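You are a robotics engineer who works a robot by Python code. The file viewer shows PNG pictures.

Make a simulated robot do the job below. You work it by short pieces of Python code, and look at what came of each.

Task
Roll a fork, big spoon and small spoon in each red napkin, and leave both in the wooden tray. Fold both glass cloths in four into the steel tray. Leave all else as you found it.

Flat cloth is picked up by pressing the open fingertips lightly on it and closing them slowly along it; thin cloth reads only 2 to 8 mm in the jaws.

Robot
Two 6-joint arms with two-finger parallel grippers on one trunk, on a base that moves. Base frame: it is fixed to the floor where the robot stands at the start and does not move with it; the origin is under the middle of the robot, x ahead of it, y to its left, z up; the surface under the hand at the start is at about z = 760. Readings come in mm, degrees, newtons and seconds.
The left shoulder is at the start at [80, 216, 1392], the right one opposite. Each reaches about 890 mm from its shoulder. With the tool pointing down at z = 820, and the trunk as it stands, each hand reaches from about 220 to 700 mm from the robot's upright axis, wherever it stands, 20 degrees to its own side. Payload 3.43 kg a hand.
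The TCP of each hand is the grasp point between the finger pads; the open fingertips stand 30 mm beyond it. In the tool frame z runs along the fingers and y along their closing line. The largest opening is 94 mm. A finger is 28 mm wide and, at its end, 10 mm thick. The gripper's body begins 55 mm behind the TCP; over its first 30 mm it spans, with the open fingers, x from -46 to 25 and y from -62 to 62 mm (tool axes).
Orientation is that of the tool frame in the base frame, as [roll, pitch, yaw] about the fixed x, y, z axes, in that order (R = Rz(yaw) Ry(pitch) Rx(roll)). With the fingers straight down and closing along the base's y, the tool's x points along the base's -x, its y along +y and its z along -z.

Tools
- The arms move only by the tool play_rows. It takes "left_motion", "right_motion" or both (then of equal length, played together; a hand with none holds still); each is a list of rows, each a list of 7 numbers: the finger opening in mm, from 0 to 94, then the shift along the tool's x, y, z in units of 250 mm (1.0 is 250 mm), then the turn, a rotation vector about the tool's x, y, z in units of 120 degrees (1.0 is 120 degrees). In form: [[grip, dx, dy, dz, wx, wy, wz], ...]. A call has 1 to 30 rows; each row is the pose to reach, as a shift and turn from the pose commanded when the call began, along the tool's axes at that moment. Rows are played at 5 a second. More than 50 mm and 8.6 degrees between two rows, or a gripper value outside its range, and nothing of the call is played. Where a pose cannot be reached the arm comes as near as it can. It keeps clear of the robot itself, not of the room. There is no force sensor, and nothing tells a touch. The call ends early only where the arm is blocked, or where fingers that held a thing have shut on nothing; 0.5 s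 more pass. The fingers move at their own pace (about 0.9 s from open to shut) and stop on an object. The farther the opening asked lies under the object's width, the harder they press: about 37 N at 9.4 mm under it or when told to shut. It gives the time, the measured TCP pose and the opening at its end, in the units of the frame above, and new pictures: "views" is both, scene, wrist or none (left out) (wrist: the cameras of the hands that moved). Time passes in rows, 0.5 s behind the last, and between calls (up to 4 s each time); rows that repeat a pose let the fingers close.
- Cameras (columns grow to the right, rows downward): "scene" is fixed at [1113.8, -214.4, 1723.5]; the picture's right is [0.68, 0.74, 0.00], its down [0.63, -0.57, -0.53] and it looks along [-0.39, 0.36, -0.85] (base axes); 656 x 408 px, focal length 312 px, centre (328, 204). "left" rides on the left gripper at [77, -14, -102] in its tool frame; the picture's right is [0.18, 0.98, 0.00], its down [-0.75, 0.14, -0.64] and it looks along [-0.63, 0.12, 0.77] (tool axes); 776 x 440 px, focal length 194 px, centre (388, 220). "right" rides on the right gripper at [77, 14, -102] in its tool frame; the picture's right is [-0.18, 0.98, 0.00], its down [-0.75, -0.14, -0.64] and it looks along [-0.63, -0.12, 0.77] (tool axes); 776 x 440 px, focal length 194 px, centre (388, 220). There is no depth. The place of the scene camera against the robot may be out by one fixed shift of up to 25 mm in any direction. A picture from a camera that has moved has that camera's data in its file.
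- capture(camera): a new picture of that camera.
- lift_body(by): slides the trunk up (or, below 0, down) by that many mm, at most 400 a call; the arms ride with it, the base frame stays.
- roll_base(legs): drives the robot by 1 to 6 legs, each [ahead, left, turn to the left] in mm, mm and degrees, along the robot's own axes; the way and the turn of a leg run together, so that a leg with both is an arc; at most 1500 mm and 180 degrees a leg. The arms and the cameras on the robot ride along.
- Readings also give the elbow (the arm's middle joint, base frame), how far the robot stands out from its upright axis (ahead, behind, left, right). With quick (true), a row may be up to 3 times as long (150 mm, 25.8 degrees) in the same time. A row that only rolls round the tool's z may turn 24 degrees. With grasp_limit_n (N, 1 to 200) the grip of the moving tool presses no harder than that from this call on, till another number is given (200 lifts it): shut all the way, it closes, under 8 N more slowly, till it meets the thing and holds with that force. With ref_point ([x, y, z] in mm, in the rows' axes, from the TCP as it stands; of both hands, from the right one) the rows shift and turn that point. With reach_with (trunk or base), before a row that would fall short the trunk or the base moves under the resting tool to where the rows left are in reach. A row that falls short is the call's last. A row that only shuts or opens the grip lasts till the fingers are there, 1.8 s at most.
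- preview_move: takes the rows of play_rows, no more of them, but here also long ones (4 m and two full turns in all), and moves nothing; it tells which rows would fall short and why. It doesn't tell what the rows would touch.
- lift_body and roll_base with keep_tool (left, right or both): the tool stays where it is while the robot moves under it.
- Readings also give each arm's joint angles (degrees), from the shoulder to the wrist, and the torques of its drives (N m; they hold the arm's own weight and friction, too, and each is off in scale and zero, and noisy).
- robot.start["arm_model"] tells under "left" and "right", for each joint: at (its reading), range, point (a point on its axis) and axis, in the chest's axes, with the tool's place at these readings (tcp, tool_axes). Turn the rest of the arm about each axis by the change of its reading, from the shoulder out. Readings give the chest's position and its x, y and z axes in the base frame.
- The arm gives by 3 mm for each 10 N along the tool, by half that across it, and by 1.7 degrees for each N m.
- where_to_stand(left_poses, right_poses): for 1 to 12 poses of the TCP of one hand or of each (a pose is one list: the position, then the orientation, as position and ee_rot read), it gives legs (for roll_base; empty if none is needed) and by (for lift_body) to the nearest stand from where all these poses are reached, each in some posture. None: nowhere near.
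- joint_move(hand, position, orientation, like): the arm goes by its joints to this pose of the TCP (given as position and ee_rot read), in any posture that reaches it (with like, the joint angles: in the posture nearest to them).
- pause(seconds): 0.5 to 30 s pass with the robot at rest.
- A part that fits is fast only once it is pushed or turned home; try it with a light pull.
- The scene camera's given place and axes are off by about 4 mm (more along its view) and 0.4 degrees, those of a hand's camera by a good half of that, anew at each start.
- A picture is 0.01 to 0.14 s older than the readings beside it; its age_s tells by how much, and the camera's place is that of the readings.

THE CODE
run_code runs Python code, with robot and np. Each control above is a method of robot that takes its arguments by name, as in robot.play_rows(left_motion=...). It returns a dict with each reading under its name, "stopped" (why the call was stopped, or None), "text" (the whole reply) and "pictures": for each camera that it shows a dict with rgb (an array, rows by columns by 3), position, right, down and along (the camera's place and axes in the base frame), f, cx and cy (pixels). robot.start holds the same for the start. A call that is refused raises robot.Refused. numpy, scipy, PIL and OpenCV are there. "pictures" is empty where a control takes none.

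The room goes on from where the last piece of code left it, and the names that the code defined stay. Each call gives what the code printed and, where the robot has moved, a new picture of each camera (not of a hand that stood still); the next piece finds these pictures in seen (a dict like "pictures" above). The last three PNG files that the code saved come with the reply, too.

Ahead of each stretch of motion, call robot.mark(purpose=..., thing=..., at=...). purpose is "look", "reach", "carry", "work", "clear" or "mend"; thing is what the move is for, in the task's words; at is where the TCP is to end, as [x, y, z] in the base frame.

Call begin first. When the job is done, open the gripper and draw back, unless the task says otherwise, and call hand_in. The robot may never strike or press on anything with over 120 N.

Request:
begin()

```text
The code runs in /workdir/runs/start0.
time_s: 0.0
left_position: [242.0, 703.0, 917.5]
left_ee_rot: [-179.9, 0.0, 180.0]
left_grip_width: 94.0
left_joint angles: [71.6, 26.8, 0.0, 76.7, 0.0, -103.5, -71.6]
left_joint torques: [1.73, 18.55, 0.56, 8.96, 0.04, 0.04, 0.31]
left_elbow: [142.0, 402.0, 1085.0]
right_position: [599.7, 99.2, 1007.0]
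right_ee_rot: [-180.0, 0.0, -180.0]
right_grip_width: 94.0
right_joint angles: [-31.2, 46.9, 0.0, 57.0, 0.0, -103.9, 31.2]
right_joint torques: [-0.25, 21.96, -1.26, 6.46, 0.18, -0.09, -0.13]
right_elbow: [328.0, -65.0, 1172.0]
trunk travel left (down, up): [-723.0, 117.0]
robot x, y, heading: [5.6, 2.8, 0.1]
stands out: [650.0, 330.0, 760.0, 310.0]
chest position: [0.3, 0.3, 1391.9]
chest axes: [[1.0, 0.0, -0.0002], [0.0, 1.0, -0.0002], [0.0002, 0.0002, 1.0]]
at 0 s; pictures: scene, right, left
```

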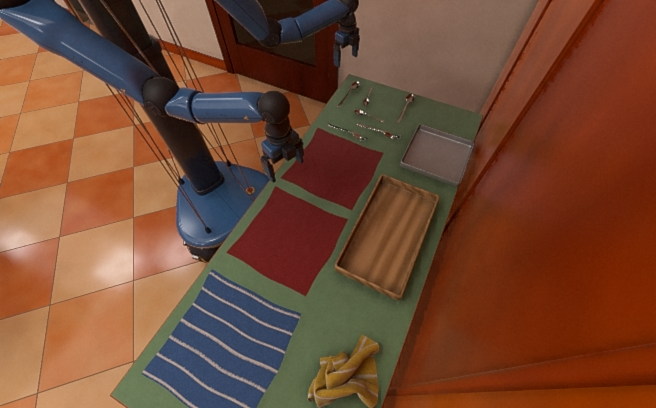

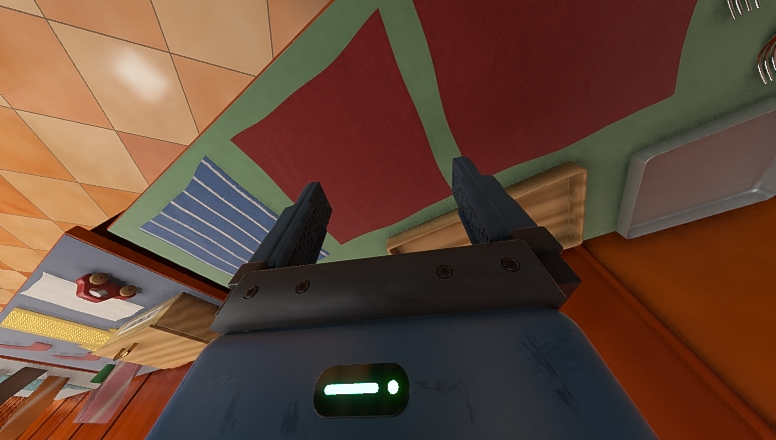

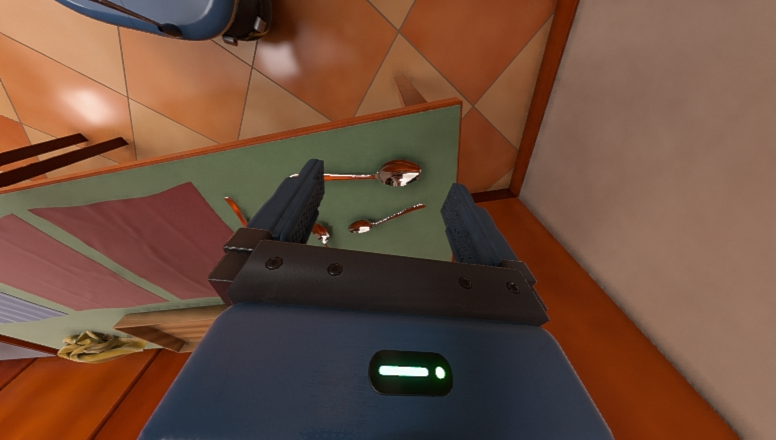

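```python
import numpy as np, cv2, json
from PIL import Image
S=robot.start
print(S.keys())
for k,v in S.items():
    if k not in('pictures',): print(k, v)
for c,p in S['pictures'].items():
    print(c,{k:(v if k!='rgb' else v.shape) for k,v in p.items()})
def save(a,name,s=1):
    if s!=1: a=cv2.resize(a,None,fx=s,fy=s,interpolation=cv2.INTER_CUBIC)
    Image.fromarray(a).save(name)
save(S['pictures']['scene']['rgb'],'scene.png',3)
```

```text
dict_keys(['stopped', 'text', 'time_s', 'left_position', 'left_ee_rot', 'left_grip_width', 'left_joint angles', 'left_joint torques', 'left_elbow', 'right_position', 'right_ee_rot', 'right_grip_width', 'right_joint angles', 'right_joint torques', 'right_elbow', 'trunk travel left (down, up)', 'robot x, y, heading', 'stands out', 'chest position', 'chest axes', 'pictures', 'arm_model'])
stopped None
text time_s: 0.0
left_position: [242.0, 703.0, 917.5]
left_ee_rot: [-179.9, 0.0, 180.0]
left_grip_width: 94.0
left_joint angles: [71.6, 26.8, 0.0, 76.7, 0.0, -103.5, -71.6]
left_joint torques: [1.73, 18.55, 0.56, 8.96, 0.04, 0.04, 0.31]
left_elbow: [142.0, 402.0, 1085.0]
right_position: [599.7, 99.2, 1007.0]
right_ee_rot: [-180.0, 0.0, -180.0]
right_grip_width: 94.0
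right_joint angles: [-31.2, 46.9, 0.0, 57.0, 0.0, -103.9, 31.2]
right_joint torques: [-0.25, 21.96, -1.26, 6.46, 0.18, -0.09, -0.13]
right_elbow: [328.0, -65.0, 1172.0]
trunk travel left (down, up): [-723.0, 117.0]
robot x, y, heading: [5.6, 2.8, 0.1]
stands out: [650.0, 330.0, 760.0, 310.0]
chest position: [0.3, 0.3, 1391.9]
chest axes: [[1.0, 0.0, -0.0002], [0.0, 1.0, -0.0002], [0.0002, 0.0002, 1.0]]
time_s 0.0
left_position [242.0, 703.0, 917.5]
left_ee_rot [-179.9, 0.0, 180.0]
left_grip_width 94.0
left_joint angles [71.6, 26.8, 0.0, 76.7, 0.0, -103.5, -71.6]
left_joint torques [1.73, 18.55, 0.56, 8.96, 0.04, 0.04, 0.31]
left_elbow [142.0, 402.0, 1085.0]
right_position [599.7, 99.2, 1007.0]
right_ee_rot [-180.0, 0.0, -180.0]
right_grip_width 94.0
right_joint angles [-31.2, 46.9, 0.0, 57.0, 0.0, -103.9, 31.2]
right_joint torques [-0.25, 21.96, -1.26, 6.46, 0.18, -0.09, -0.13]
right_elbow [328.0, -65.0, 1172.0]
trunk travel left (down, up) [-723.0, 117.0]
robot x, y, heading [5.6, 2.8, 0.1]
stands out [650.0, 330.0, 760.0, 310.0]
chest position [0.3, 0.3, 1391.9]
chest axes [[1.0, 0.0, -0.0002], [0.0, 1.0, -0.0002], [0.0002, 0.0002, 1.0]]
arm_model {'left': {'at': [71.65, 26.76, 0.0, 76.68, 0.04, -103.51, -71.6], 'range': [[-107.0, 107.0], [-66.0, 124.0], [0.0, 0.0], [2.0, 147.0], [-164.0, 164.0], [-115.0, 115.0], [-172.0, 172.0]], 'point': [[79.7, 215.4, 102.1], [79.7, 215.4, 0.3], [95.1, 261.9, -96.8], [141.5, 401.7, -306.6], [175.4, 503.7, -319.0], [241.5, 703.0, -268.8], [241.5, 702.9, -338.8]], 'axis': [[-0.0002, -0.0002, 1.0], [0.9491, -0.3148, 0.0001], [0.0, 0.0, 0.0], [0.9491, -0.3148, 0.0001], [-0.3062, -0.9231, -0.2327], [0.9491, -0.315, 0.0009], [-0.0005, 0.0011, 1.0]], 'slides': [False, False, False, False, False, False, False], 'tcp': [241.6, 702.8, -473.8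], 'tool_axes': [[-1.0, -0.0006, -0.0005], [-0.0006, 1.0, -0.0011], [0.0005, -0.0011, -1.0]]}, 'right': {'at': [-31.19, 46.94, 0.0, 57.01, 0.04, -103.92, 31.17], 'range': [[-107.0, 107.0], [-66.0, 124.0], [0.0, 0.0], [2.0, 147.0], [-164.0, 164.0], [-115.0, 115.0], [-172.0, 172.0]], 'point': [[79.7, -215.9, 102.1], [79.7, -215.9, 0.2], [147.7, -174.7, -74.0], [327.9, -65.6, -220.1], [419.9, -9.9, -231.5], [599.2, 98.6, -179.4], [599.2, 98.7, -249.4]], 'axis': [[0.0002, 0.0002, -1.0], [0.5179, -0.8555, 0.0], [0.0, 0.0, 0.0], [0.5179, -0.8555, 0.0], [0.8302, 0.5026, 0.2413], [0.518, -0.8554, -0.0008], [0.0002, 0.0011, -1.0]], 'slides': [False, False, False, False, False, False, False], 'tcp': [599.2, 98.8, -384.4], 'tool_axes': [[-1.0, -0.0006, -0.0002], [-0.0006, 1.0, 0.0011], [0.0002, 0.0011, -1.0]]}}
scene {'position': array([1113.8, -214.4, 1723.5]), 'right': array([0.6755, 0.7374, 0.    ]), 'down': array([ 0.6267, -0.574 , -0.527 ]), 'along': array([-0.3886,  0.356 , -0.8499]), 'f': 312.0, 'cx': 328.0, 'cy': 204.0, 'age_s': 0.065, 'rgb': (408, 656, 3)}
right {'position': array([ 524.4,  112.9, 1109. ]), 'right': array([1.833e-01, 9.830e-01, 1.000e-04]), 'down': array([ 0.7534, -0.1405,  0.6424]), 'along': array([ 0.6316, -0.1177, -0.7664]), 'f': 193.9, 'cx': 388.0, 'cy': 220.0, 'age_s': 0.073, 'rgb': (440, 776, 3)}
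left {'position': array([ 164.7,  688.8, 1019.5]), 'right': array([-0.1851,  0.9827, -0.0027]), 'down': array([0.7529, 0.1436, 0.6422]), 'along': array([ 0.6315,  0.1168, -0.7665]), 'f': 193.9, 'cx': 388.0, 'cy': 220.0, 'age_s': 0.081, 'rgb': (440, 776, 3)}
at 0 s; pictures: scene.png
```

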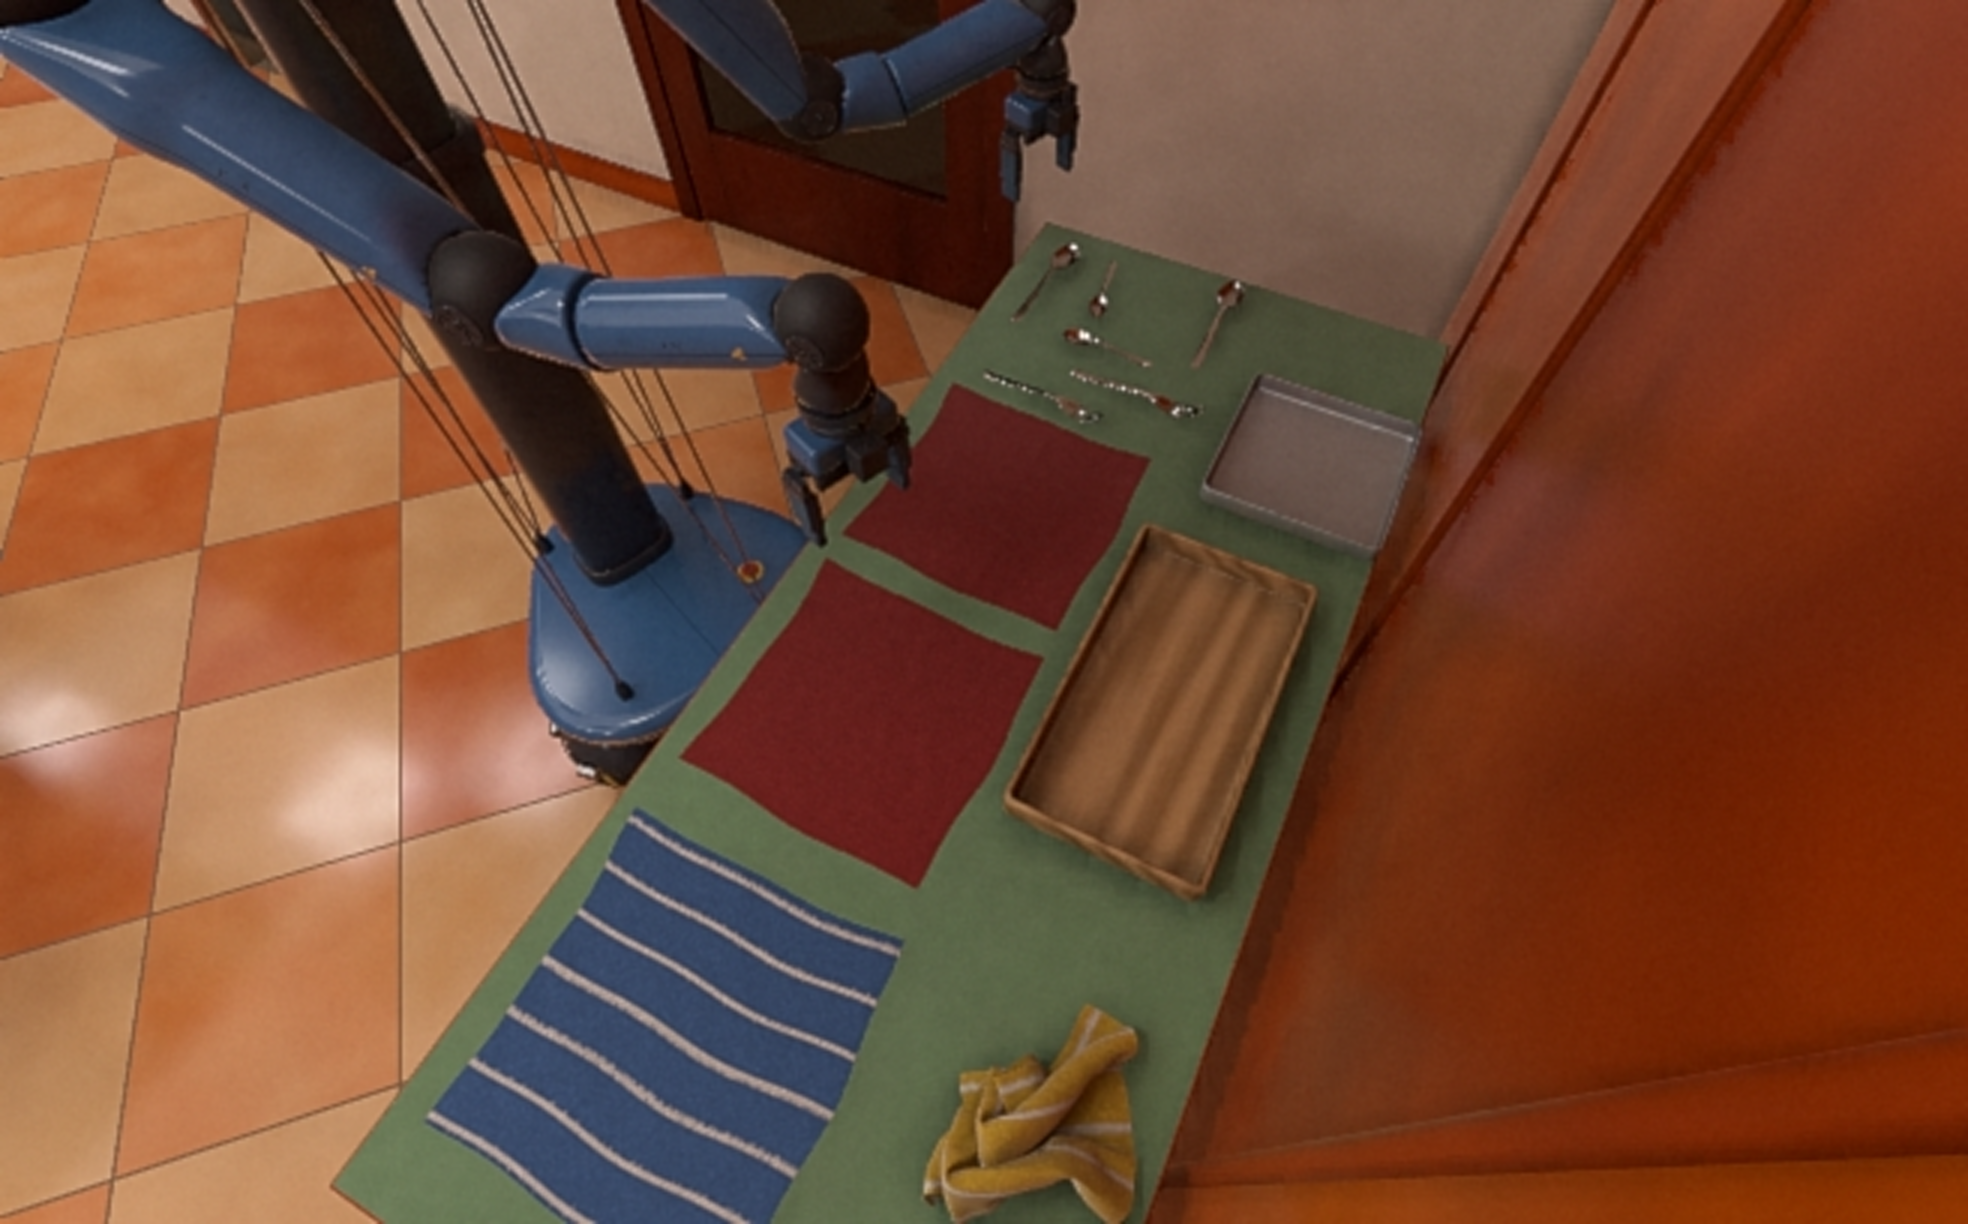

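```python
def proj(p,P):
    P=np.asarray(P,float); d=P-np.asarray(p['position'])
    z=d@p['along']; return np.stack([p['cx']+p['f']*(d@p['right'])/z,p['cy']+p['f']*(d@p['down'])/z],-1),z
def ray(p,u,v):
    return np.asarray(p['along'])+np.asarray(p['right'])*(u-p['cx'])/p['f']+np.asarray(p['down'])*(v-p['cy'])/p['f']
def hit(p,u,v,z=760):
    r=ray(p,u,v); o=np.asarray(p['position']); return o+r*(z-o[2])/r[2]
def ortho(p,x0,x1,y0,y1,s=1,z=760,grid=100,name=None,gain=1.0):
    # picture: up=+x, left=+y
    xs=np.arange(x1,x0,-1/s); ys=np.arange(y1,y0,-1/s)
    X,Y=np.meshgrid(xs,ys,indexing='ij')
    uv,zz=proj(p,np.stack([X,Y,np.full_like(X,z)],-1))
    uv[zz<=1]=-10
    im=cv2.remap(p['rgb'],(uv[...,0]-.5).astype('f4'),(uv[...,1]-.5).astype('f4'),cv2.INTER_CUBIC)
    if gain!=1: im=np.clip(im.astype(float)*gain,0,255).astype('u1')
    if grid:
        ov=im.copy()
        for x in np.arange(np.ceil(x0/grid)*grid,x1,grid):
            r=int(round((x1-x)*s)); cv2.line(ov,(0,r),(im.shape[1],r),(255,255,255),1)
        for y in np.arange(np.ceil(y0/grid)*grid,y1,grid):
            c=int(round((y1-y)*s)); cv2.line(ov,(c,0),(c,im.shape[0]),(255,255,255),1)
        im=cv2.addWeighted(im,.7,ov,.3,0)
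        for x in np.arange(np.ceil(x0/grid)*grid,x1,grid):
            r=int(round((x1-x)*s)); cv2.putText(im,str(int(x)),(2,r-2),0,.45,(255,255,0),1)
        for y in np.arange(np.ceil(y0/grid)*grid,y1,grid):
            c=int(round((y1-y)*s)); cv2.putText(im,str(int(y)),(c+2,12),0,.45,(0,255,255),1)
    if name: Image.fromarray(im).save(name)
    return im
P0=S['pictures']
ortho(P0['scene'],150,1150,-950,950,1,name='o1.png',gain=1.3)
ortho(P0['left'],150,750,250,950,1.6,name='o2.png')
ortho(P0['right'],150,1150,-950,950,1,name='o3.png',gain=1.3);
```

```text
at 0 s; pictures: o1.png, o2.png, o3.png
```

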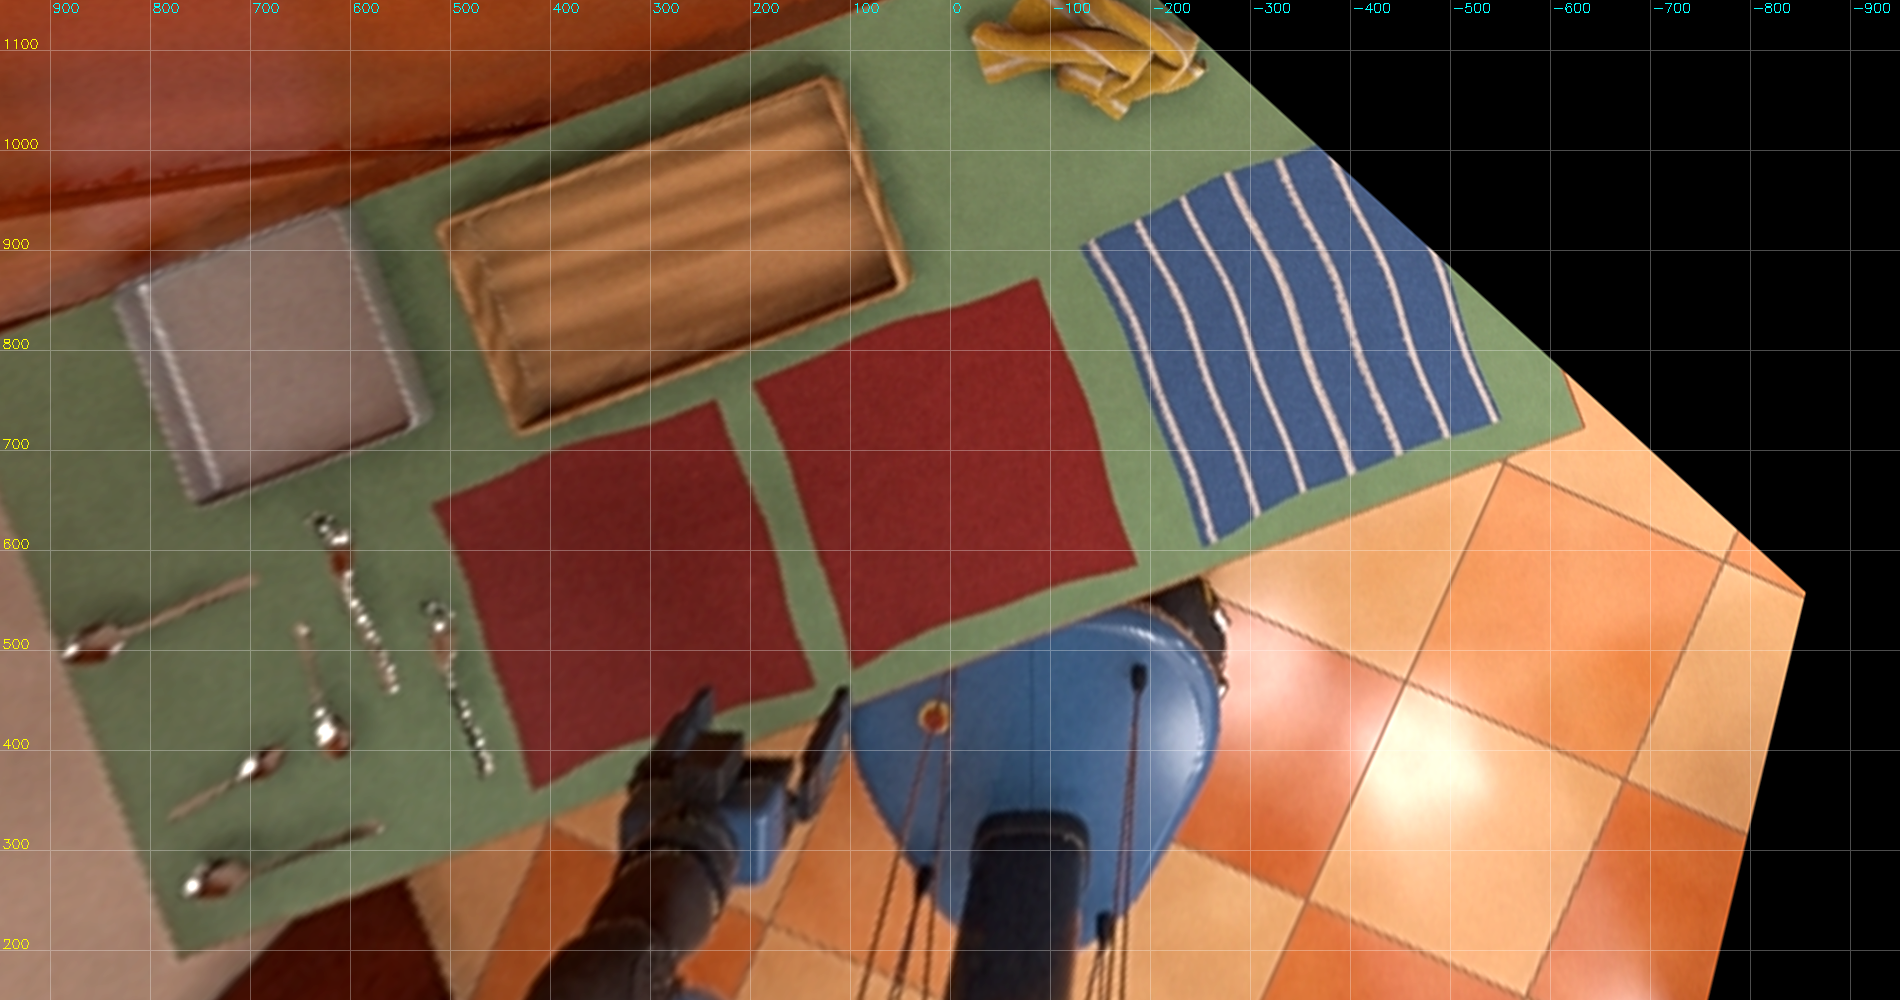

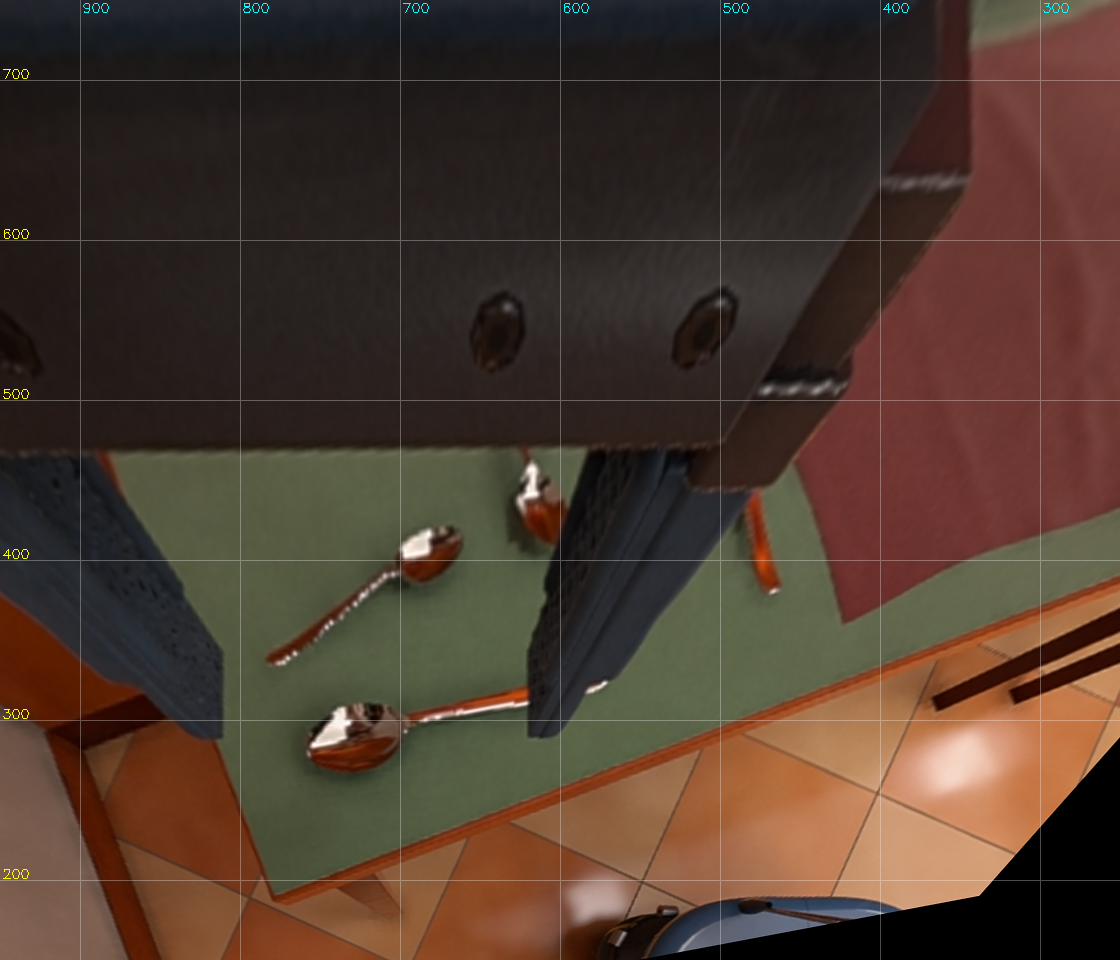

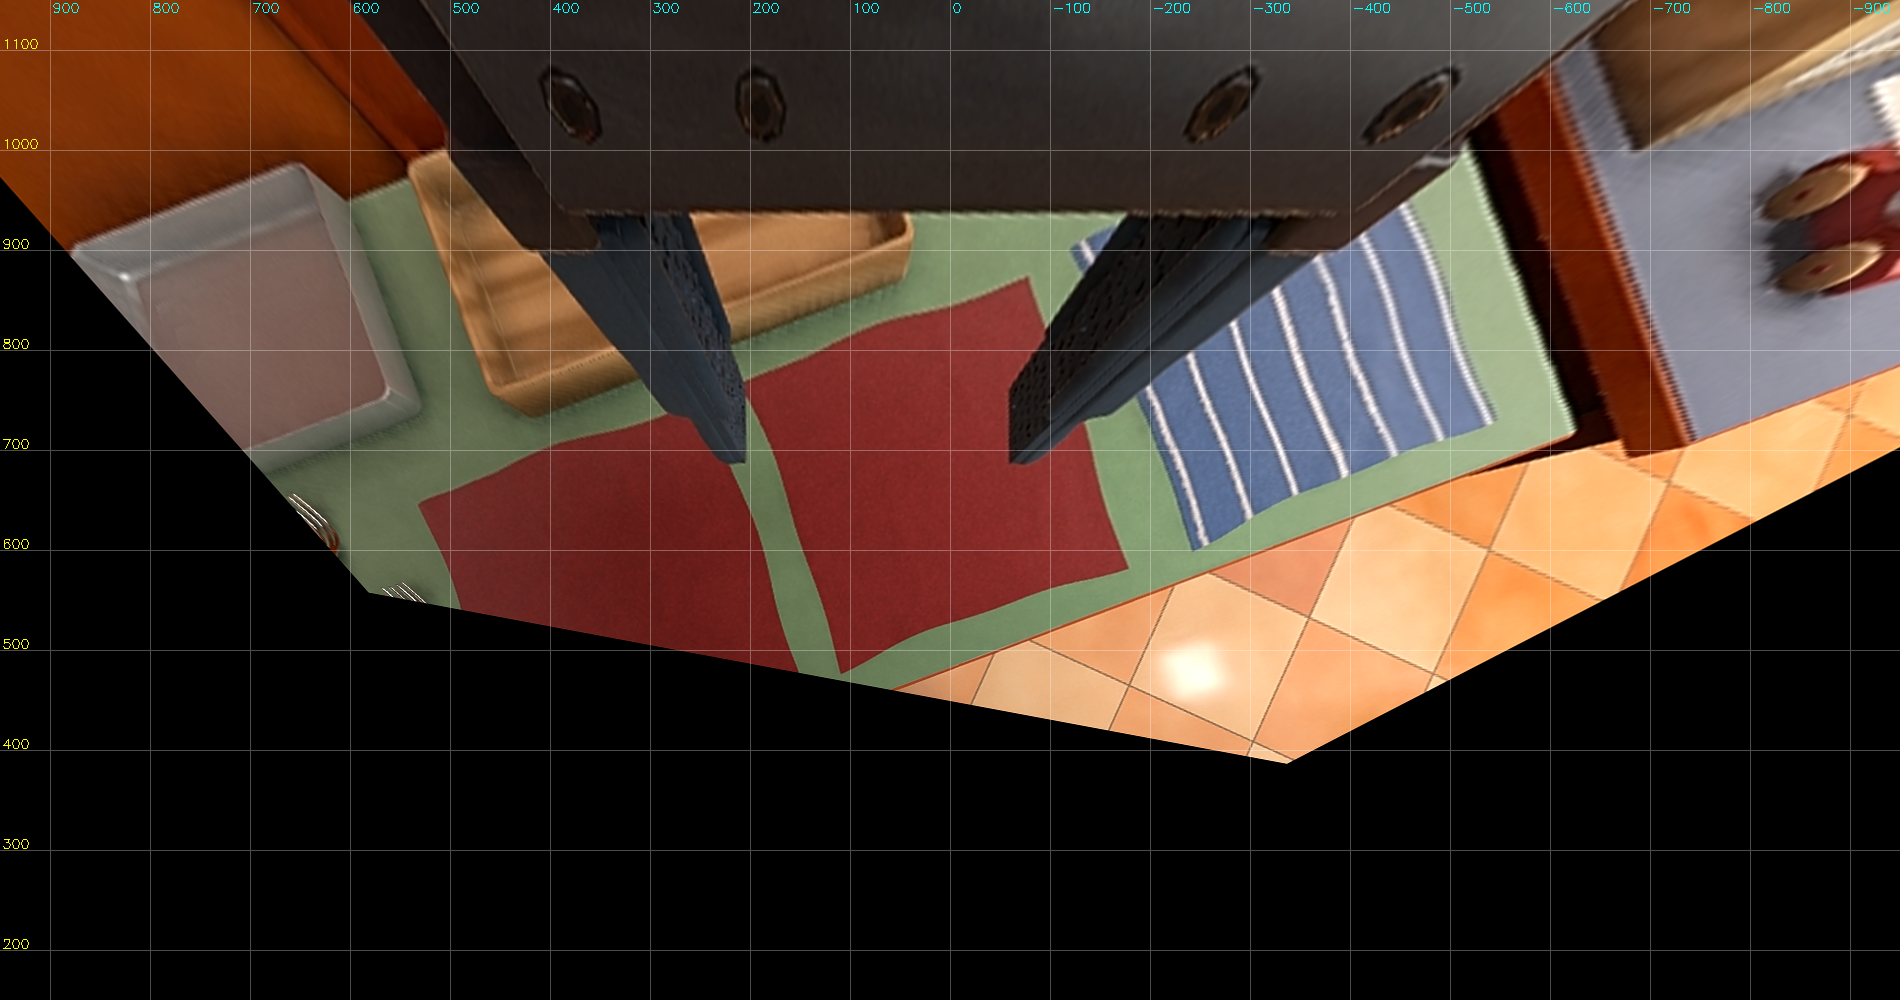

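```python
def crop(p,u0,v0,u1,v1,s,name,gain=1.0):
    im=cv2.resize(p['rgb'][v0:v1,u0:u1],None,fx=s,fy=s,interpolation=cv2.INTER_CUBIC)
    im=np.clip(im.astype(float)*gain,0,255).astype('u1')
    st=10 if s>=6 else 20 if s>=3 else 50
    for u in range(-(-u0//st)*st,u1,st):
        cv2.line(im,((u-u0)*s,0),((u-u0)*s,8),(0,255,255),1); cv2.putText(im,str(u),((u-u0)*s+2,20),0,.4,(0,255,255),1)
    for v in range(-(-v0//st)*st,v1,st):
        cv2.line(im,(0,(v-v0)*s),(8,(v-v0)*s),(255,255,0),1); cv2.putText(im,str(v),(10,(v-v0)*s+4),0,.4,(255,255,0),1)
    Image.fromarray(im).save(name)
crop(P0['scene'],300,65,490,200,9,'c1.png',1.4)
crop(P0['scene'],290,320,400,408,10,'c2.png',1.3)
crop(P0['left'],190,90,490,280,5,'c3.png',1.2)
```

```text
at 0 s; pictures: c1.png, c2.png, c3.png
```

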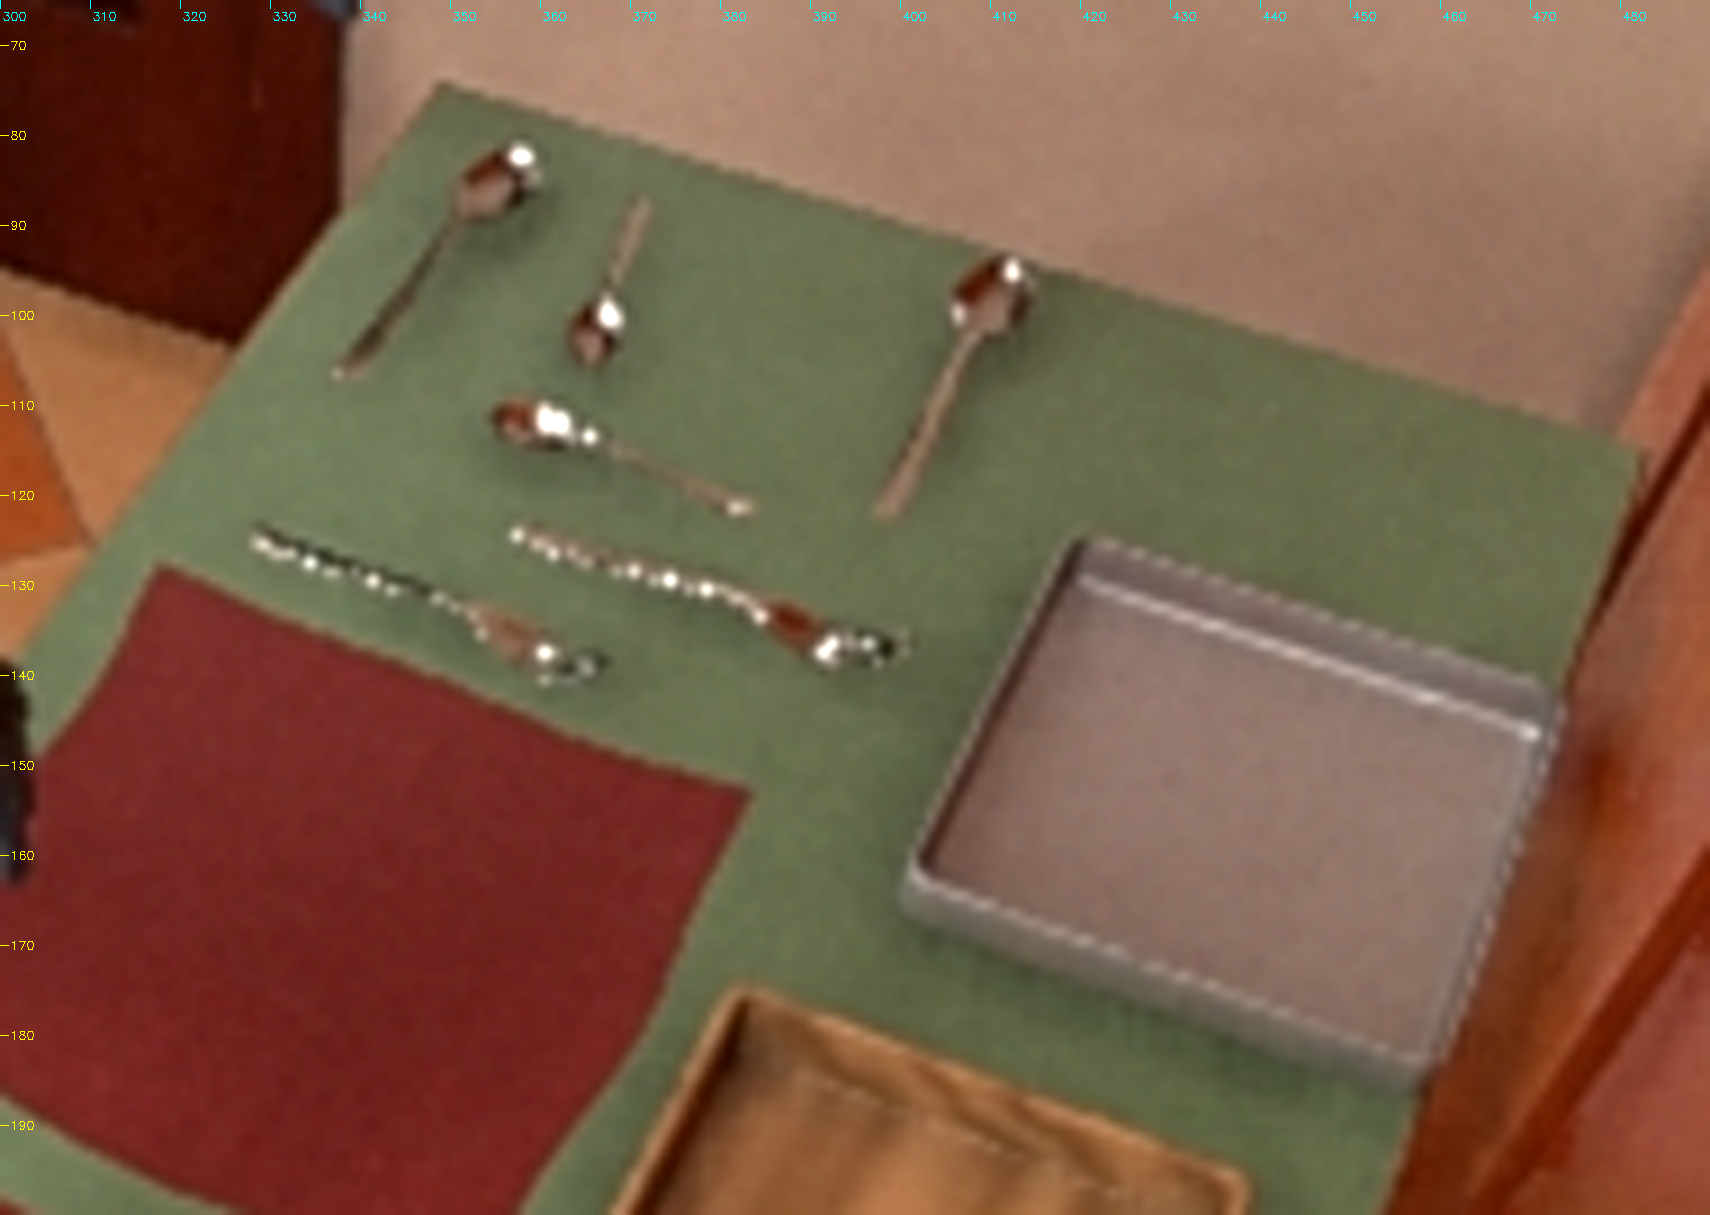

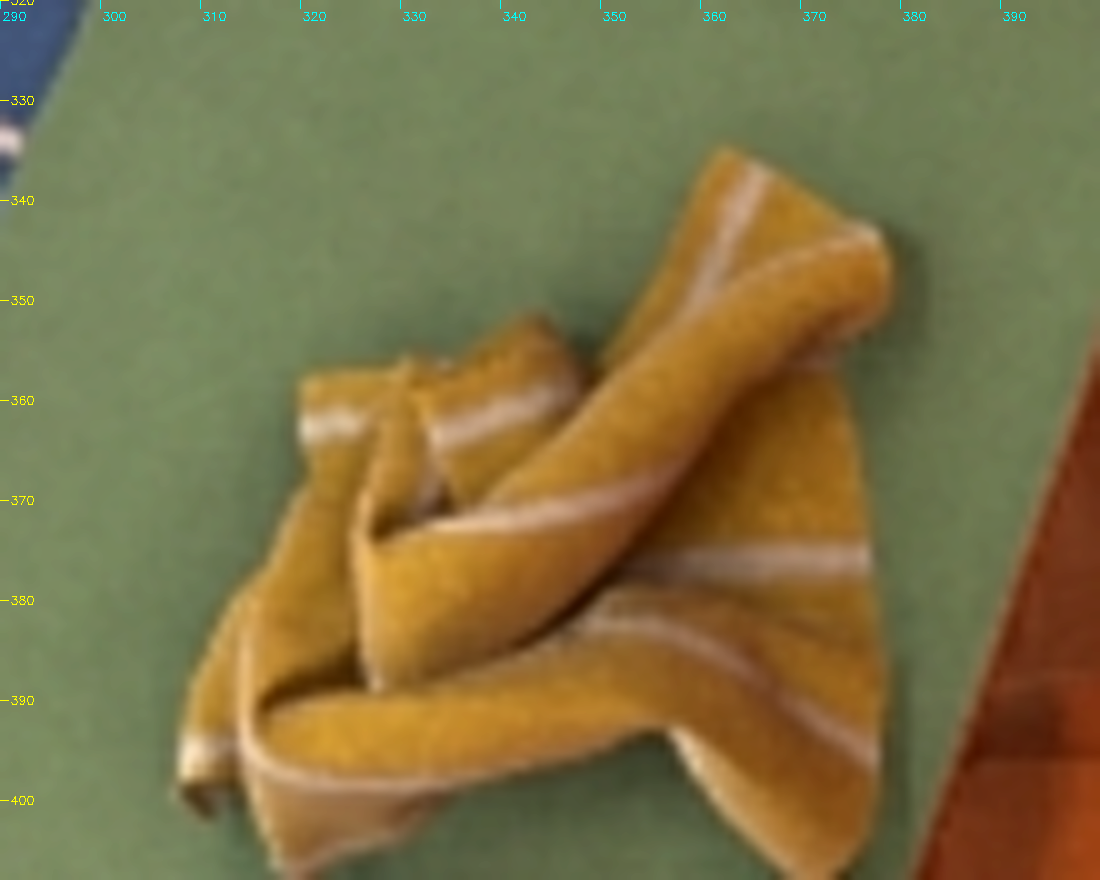

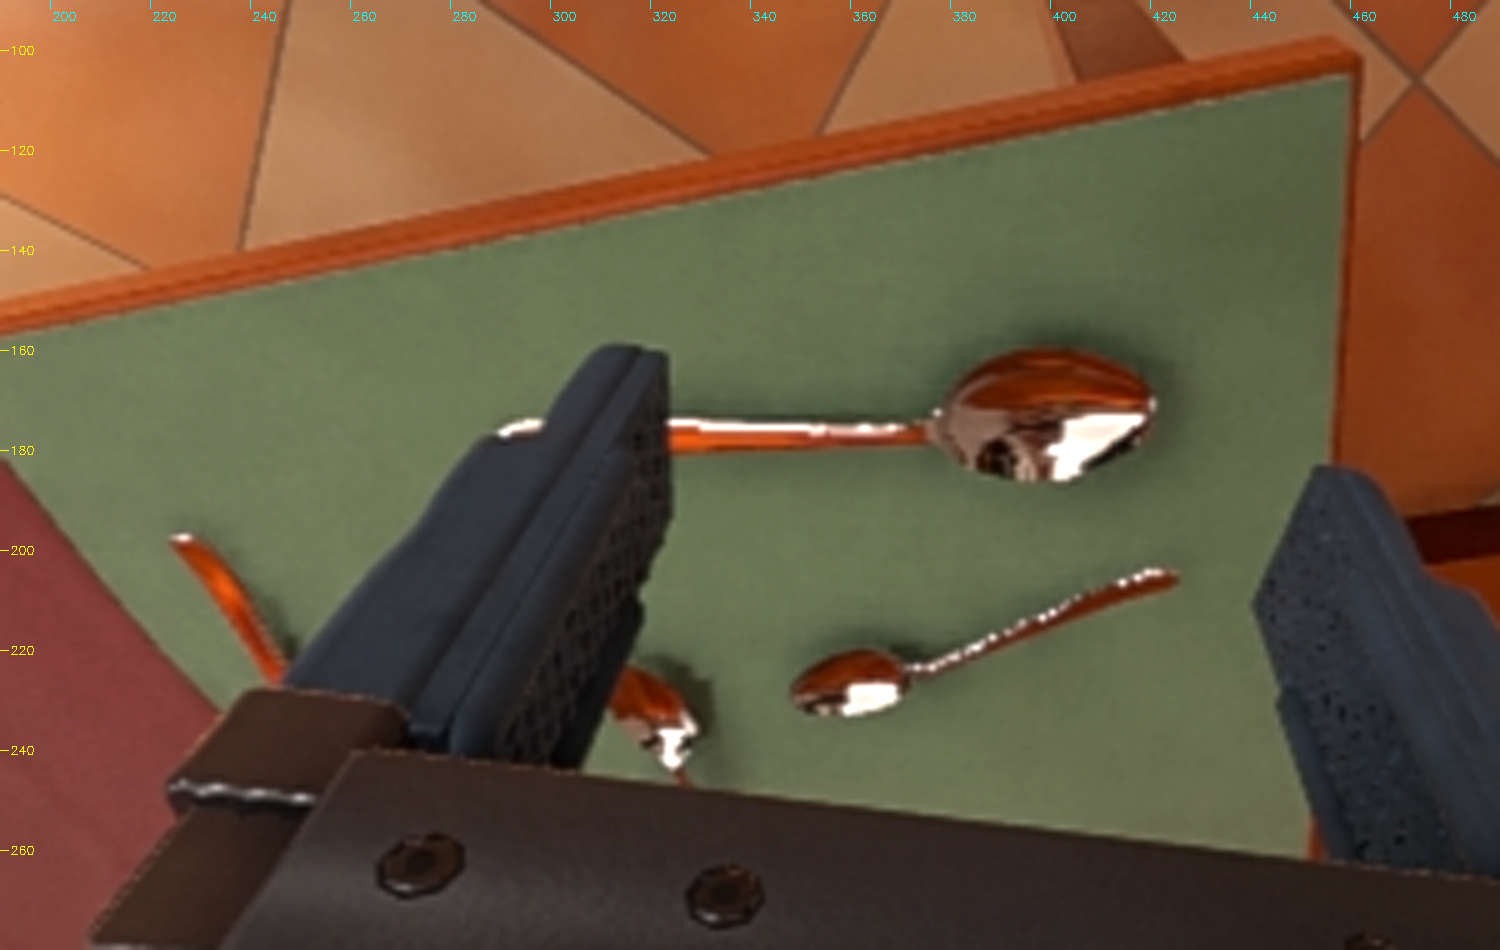

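```python
crop(P0['left'],0,160,240,380,7,'c1.png',1.3)
crop(P0['right'],90,0,400,300,5,'c2.png',1.3)
crop(P0['scene'],100,110,400,408,5,'c3.png',1.3)
```

```text
at 0 s; pictures: c1.png, c2.png, c3.png
```

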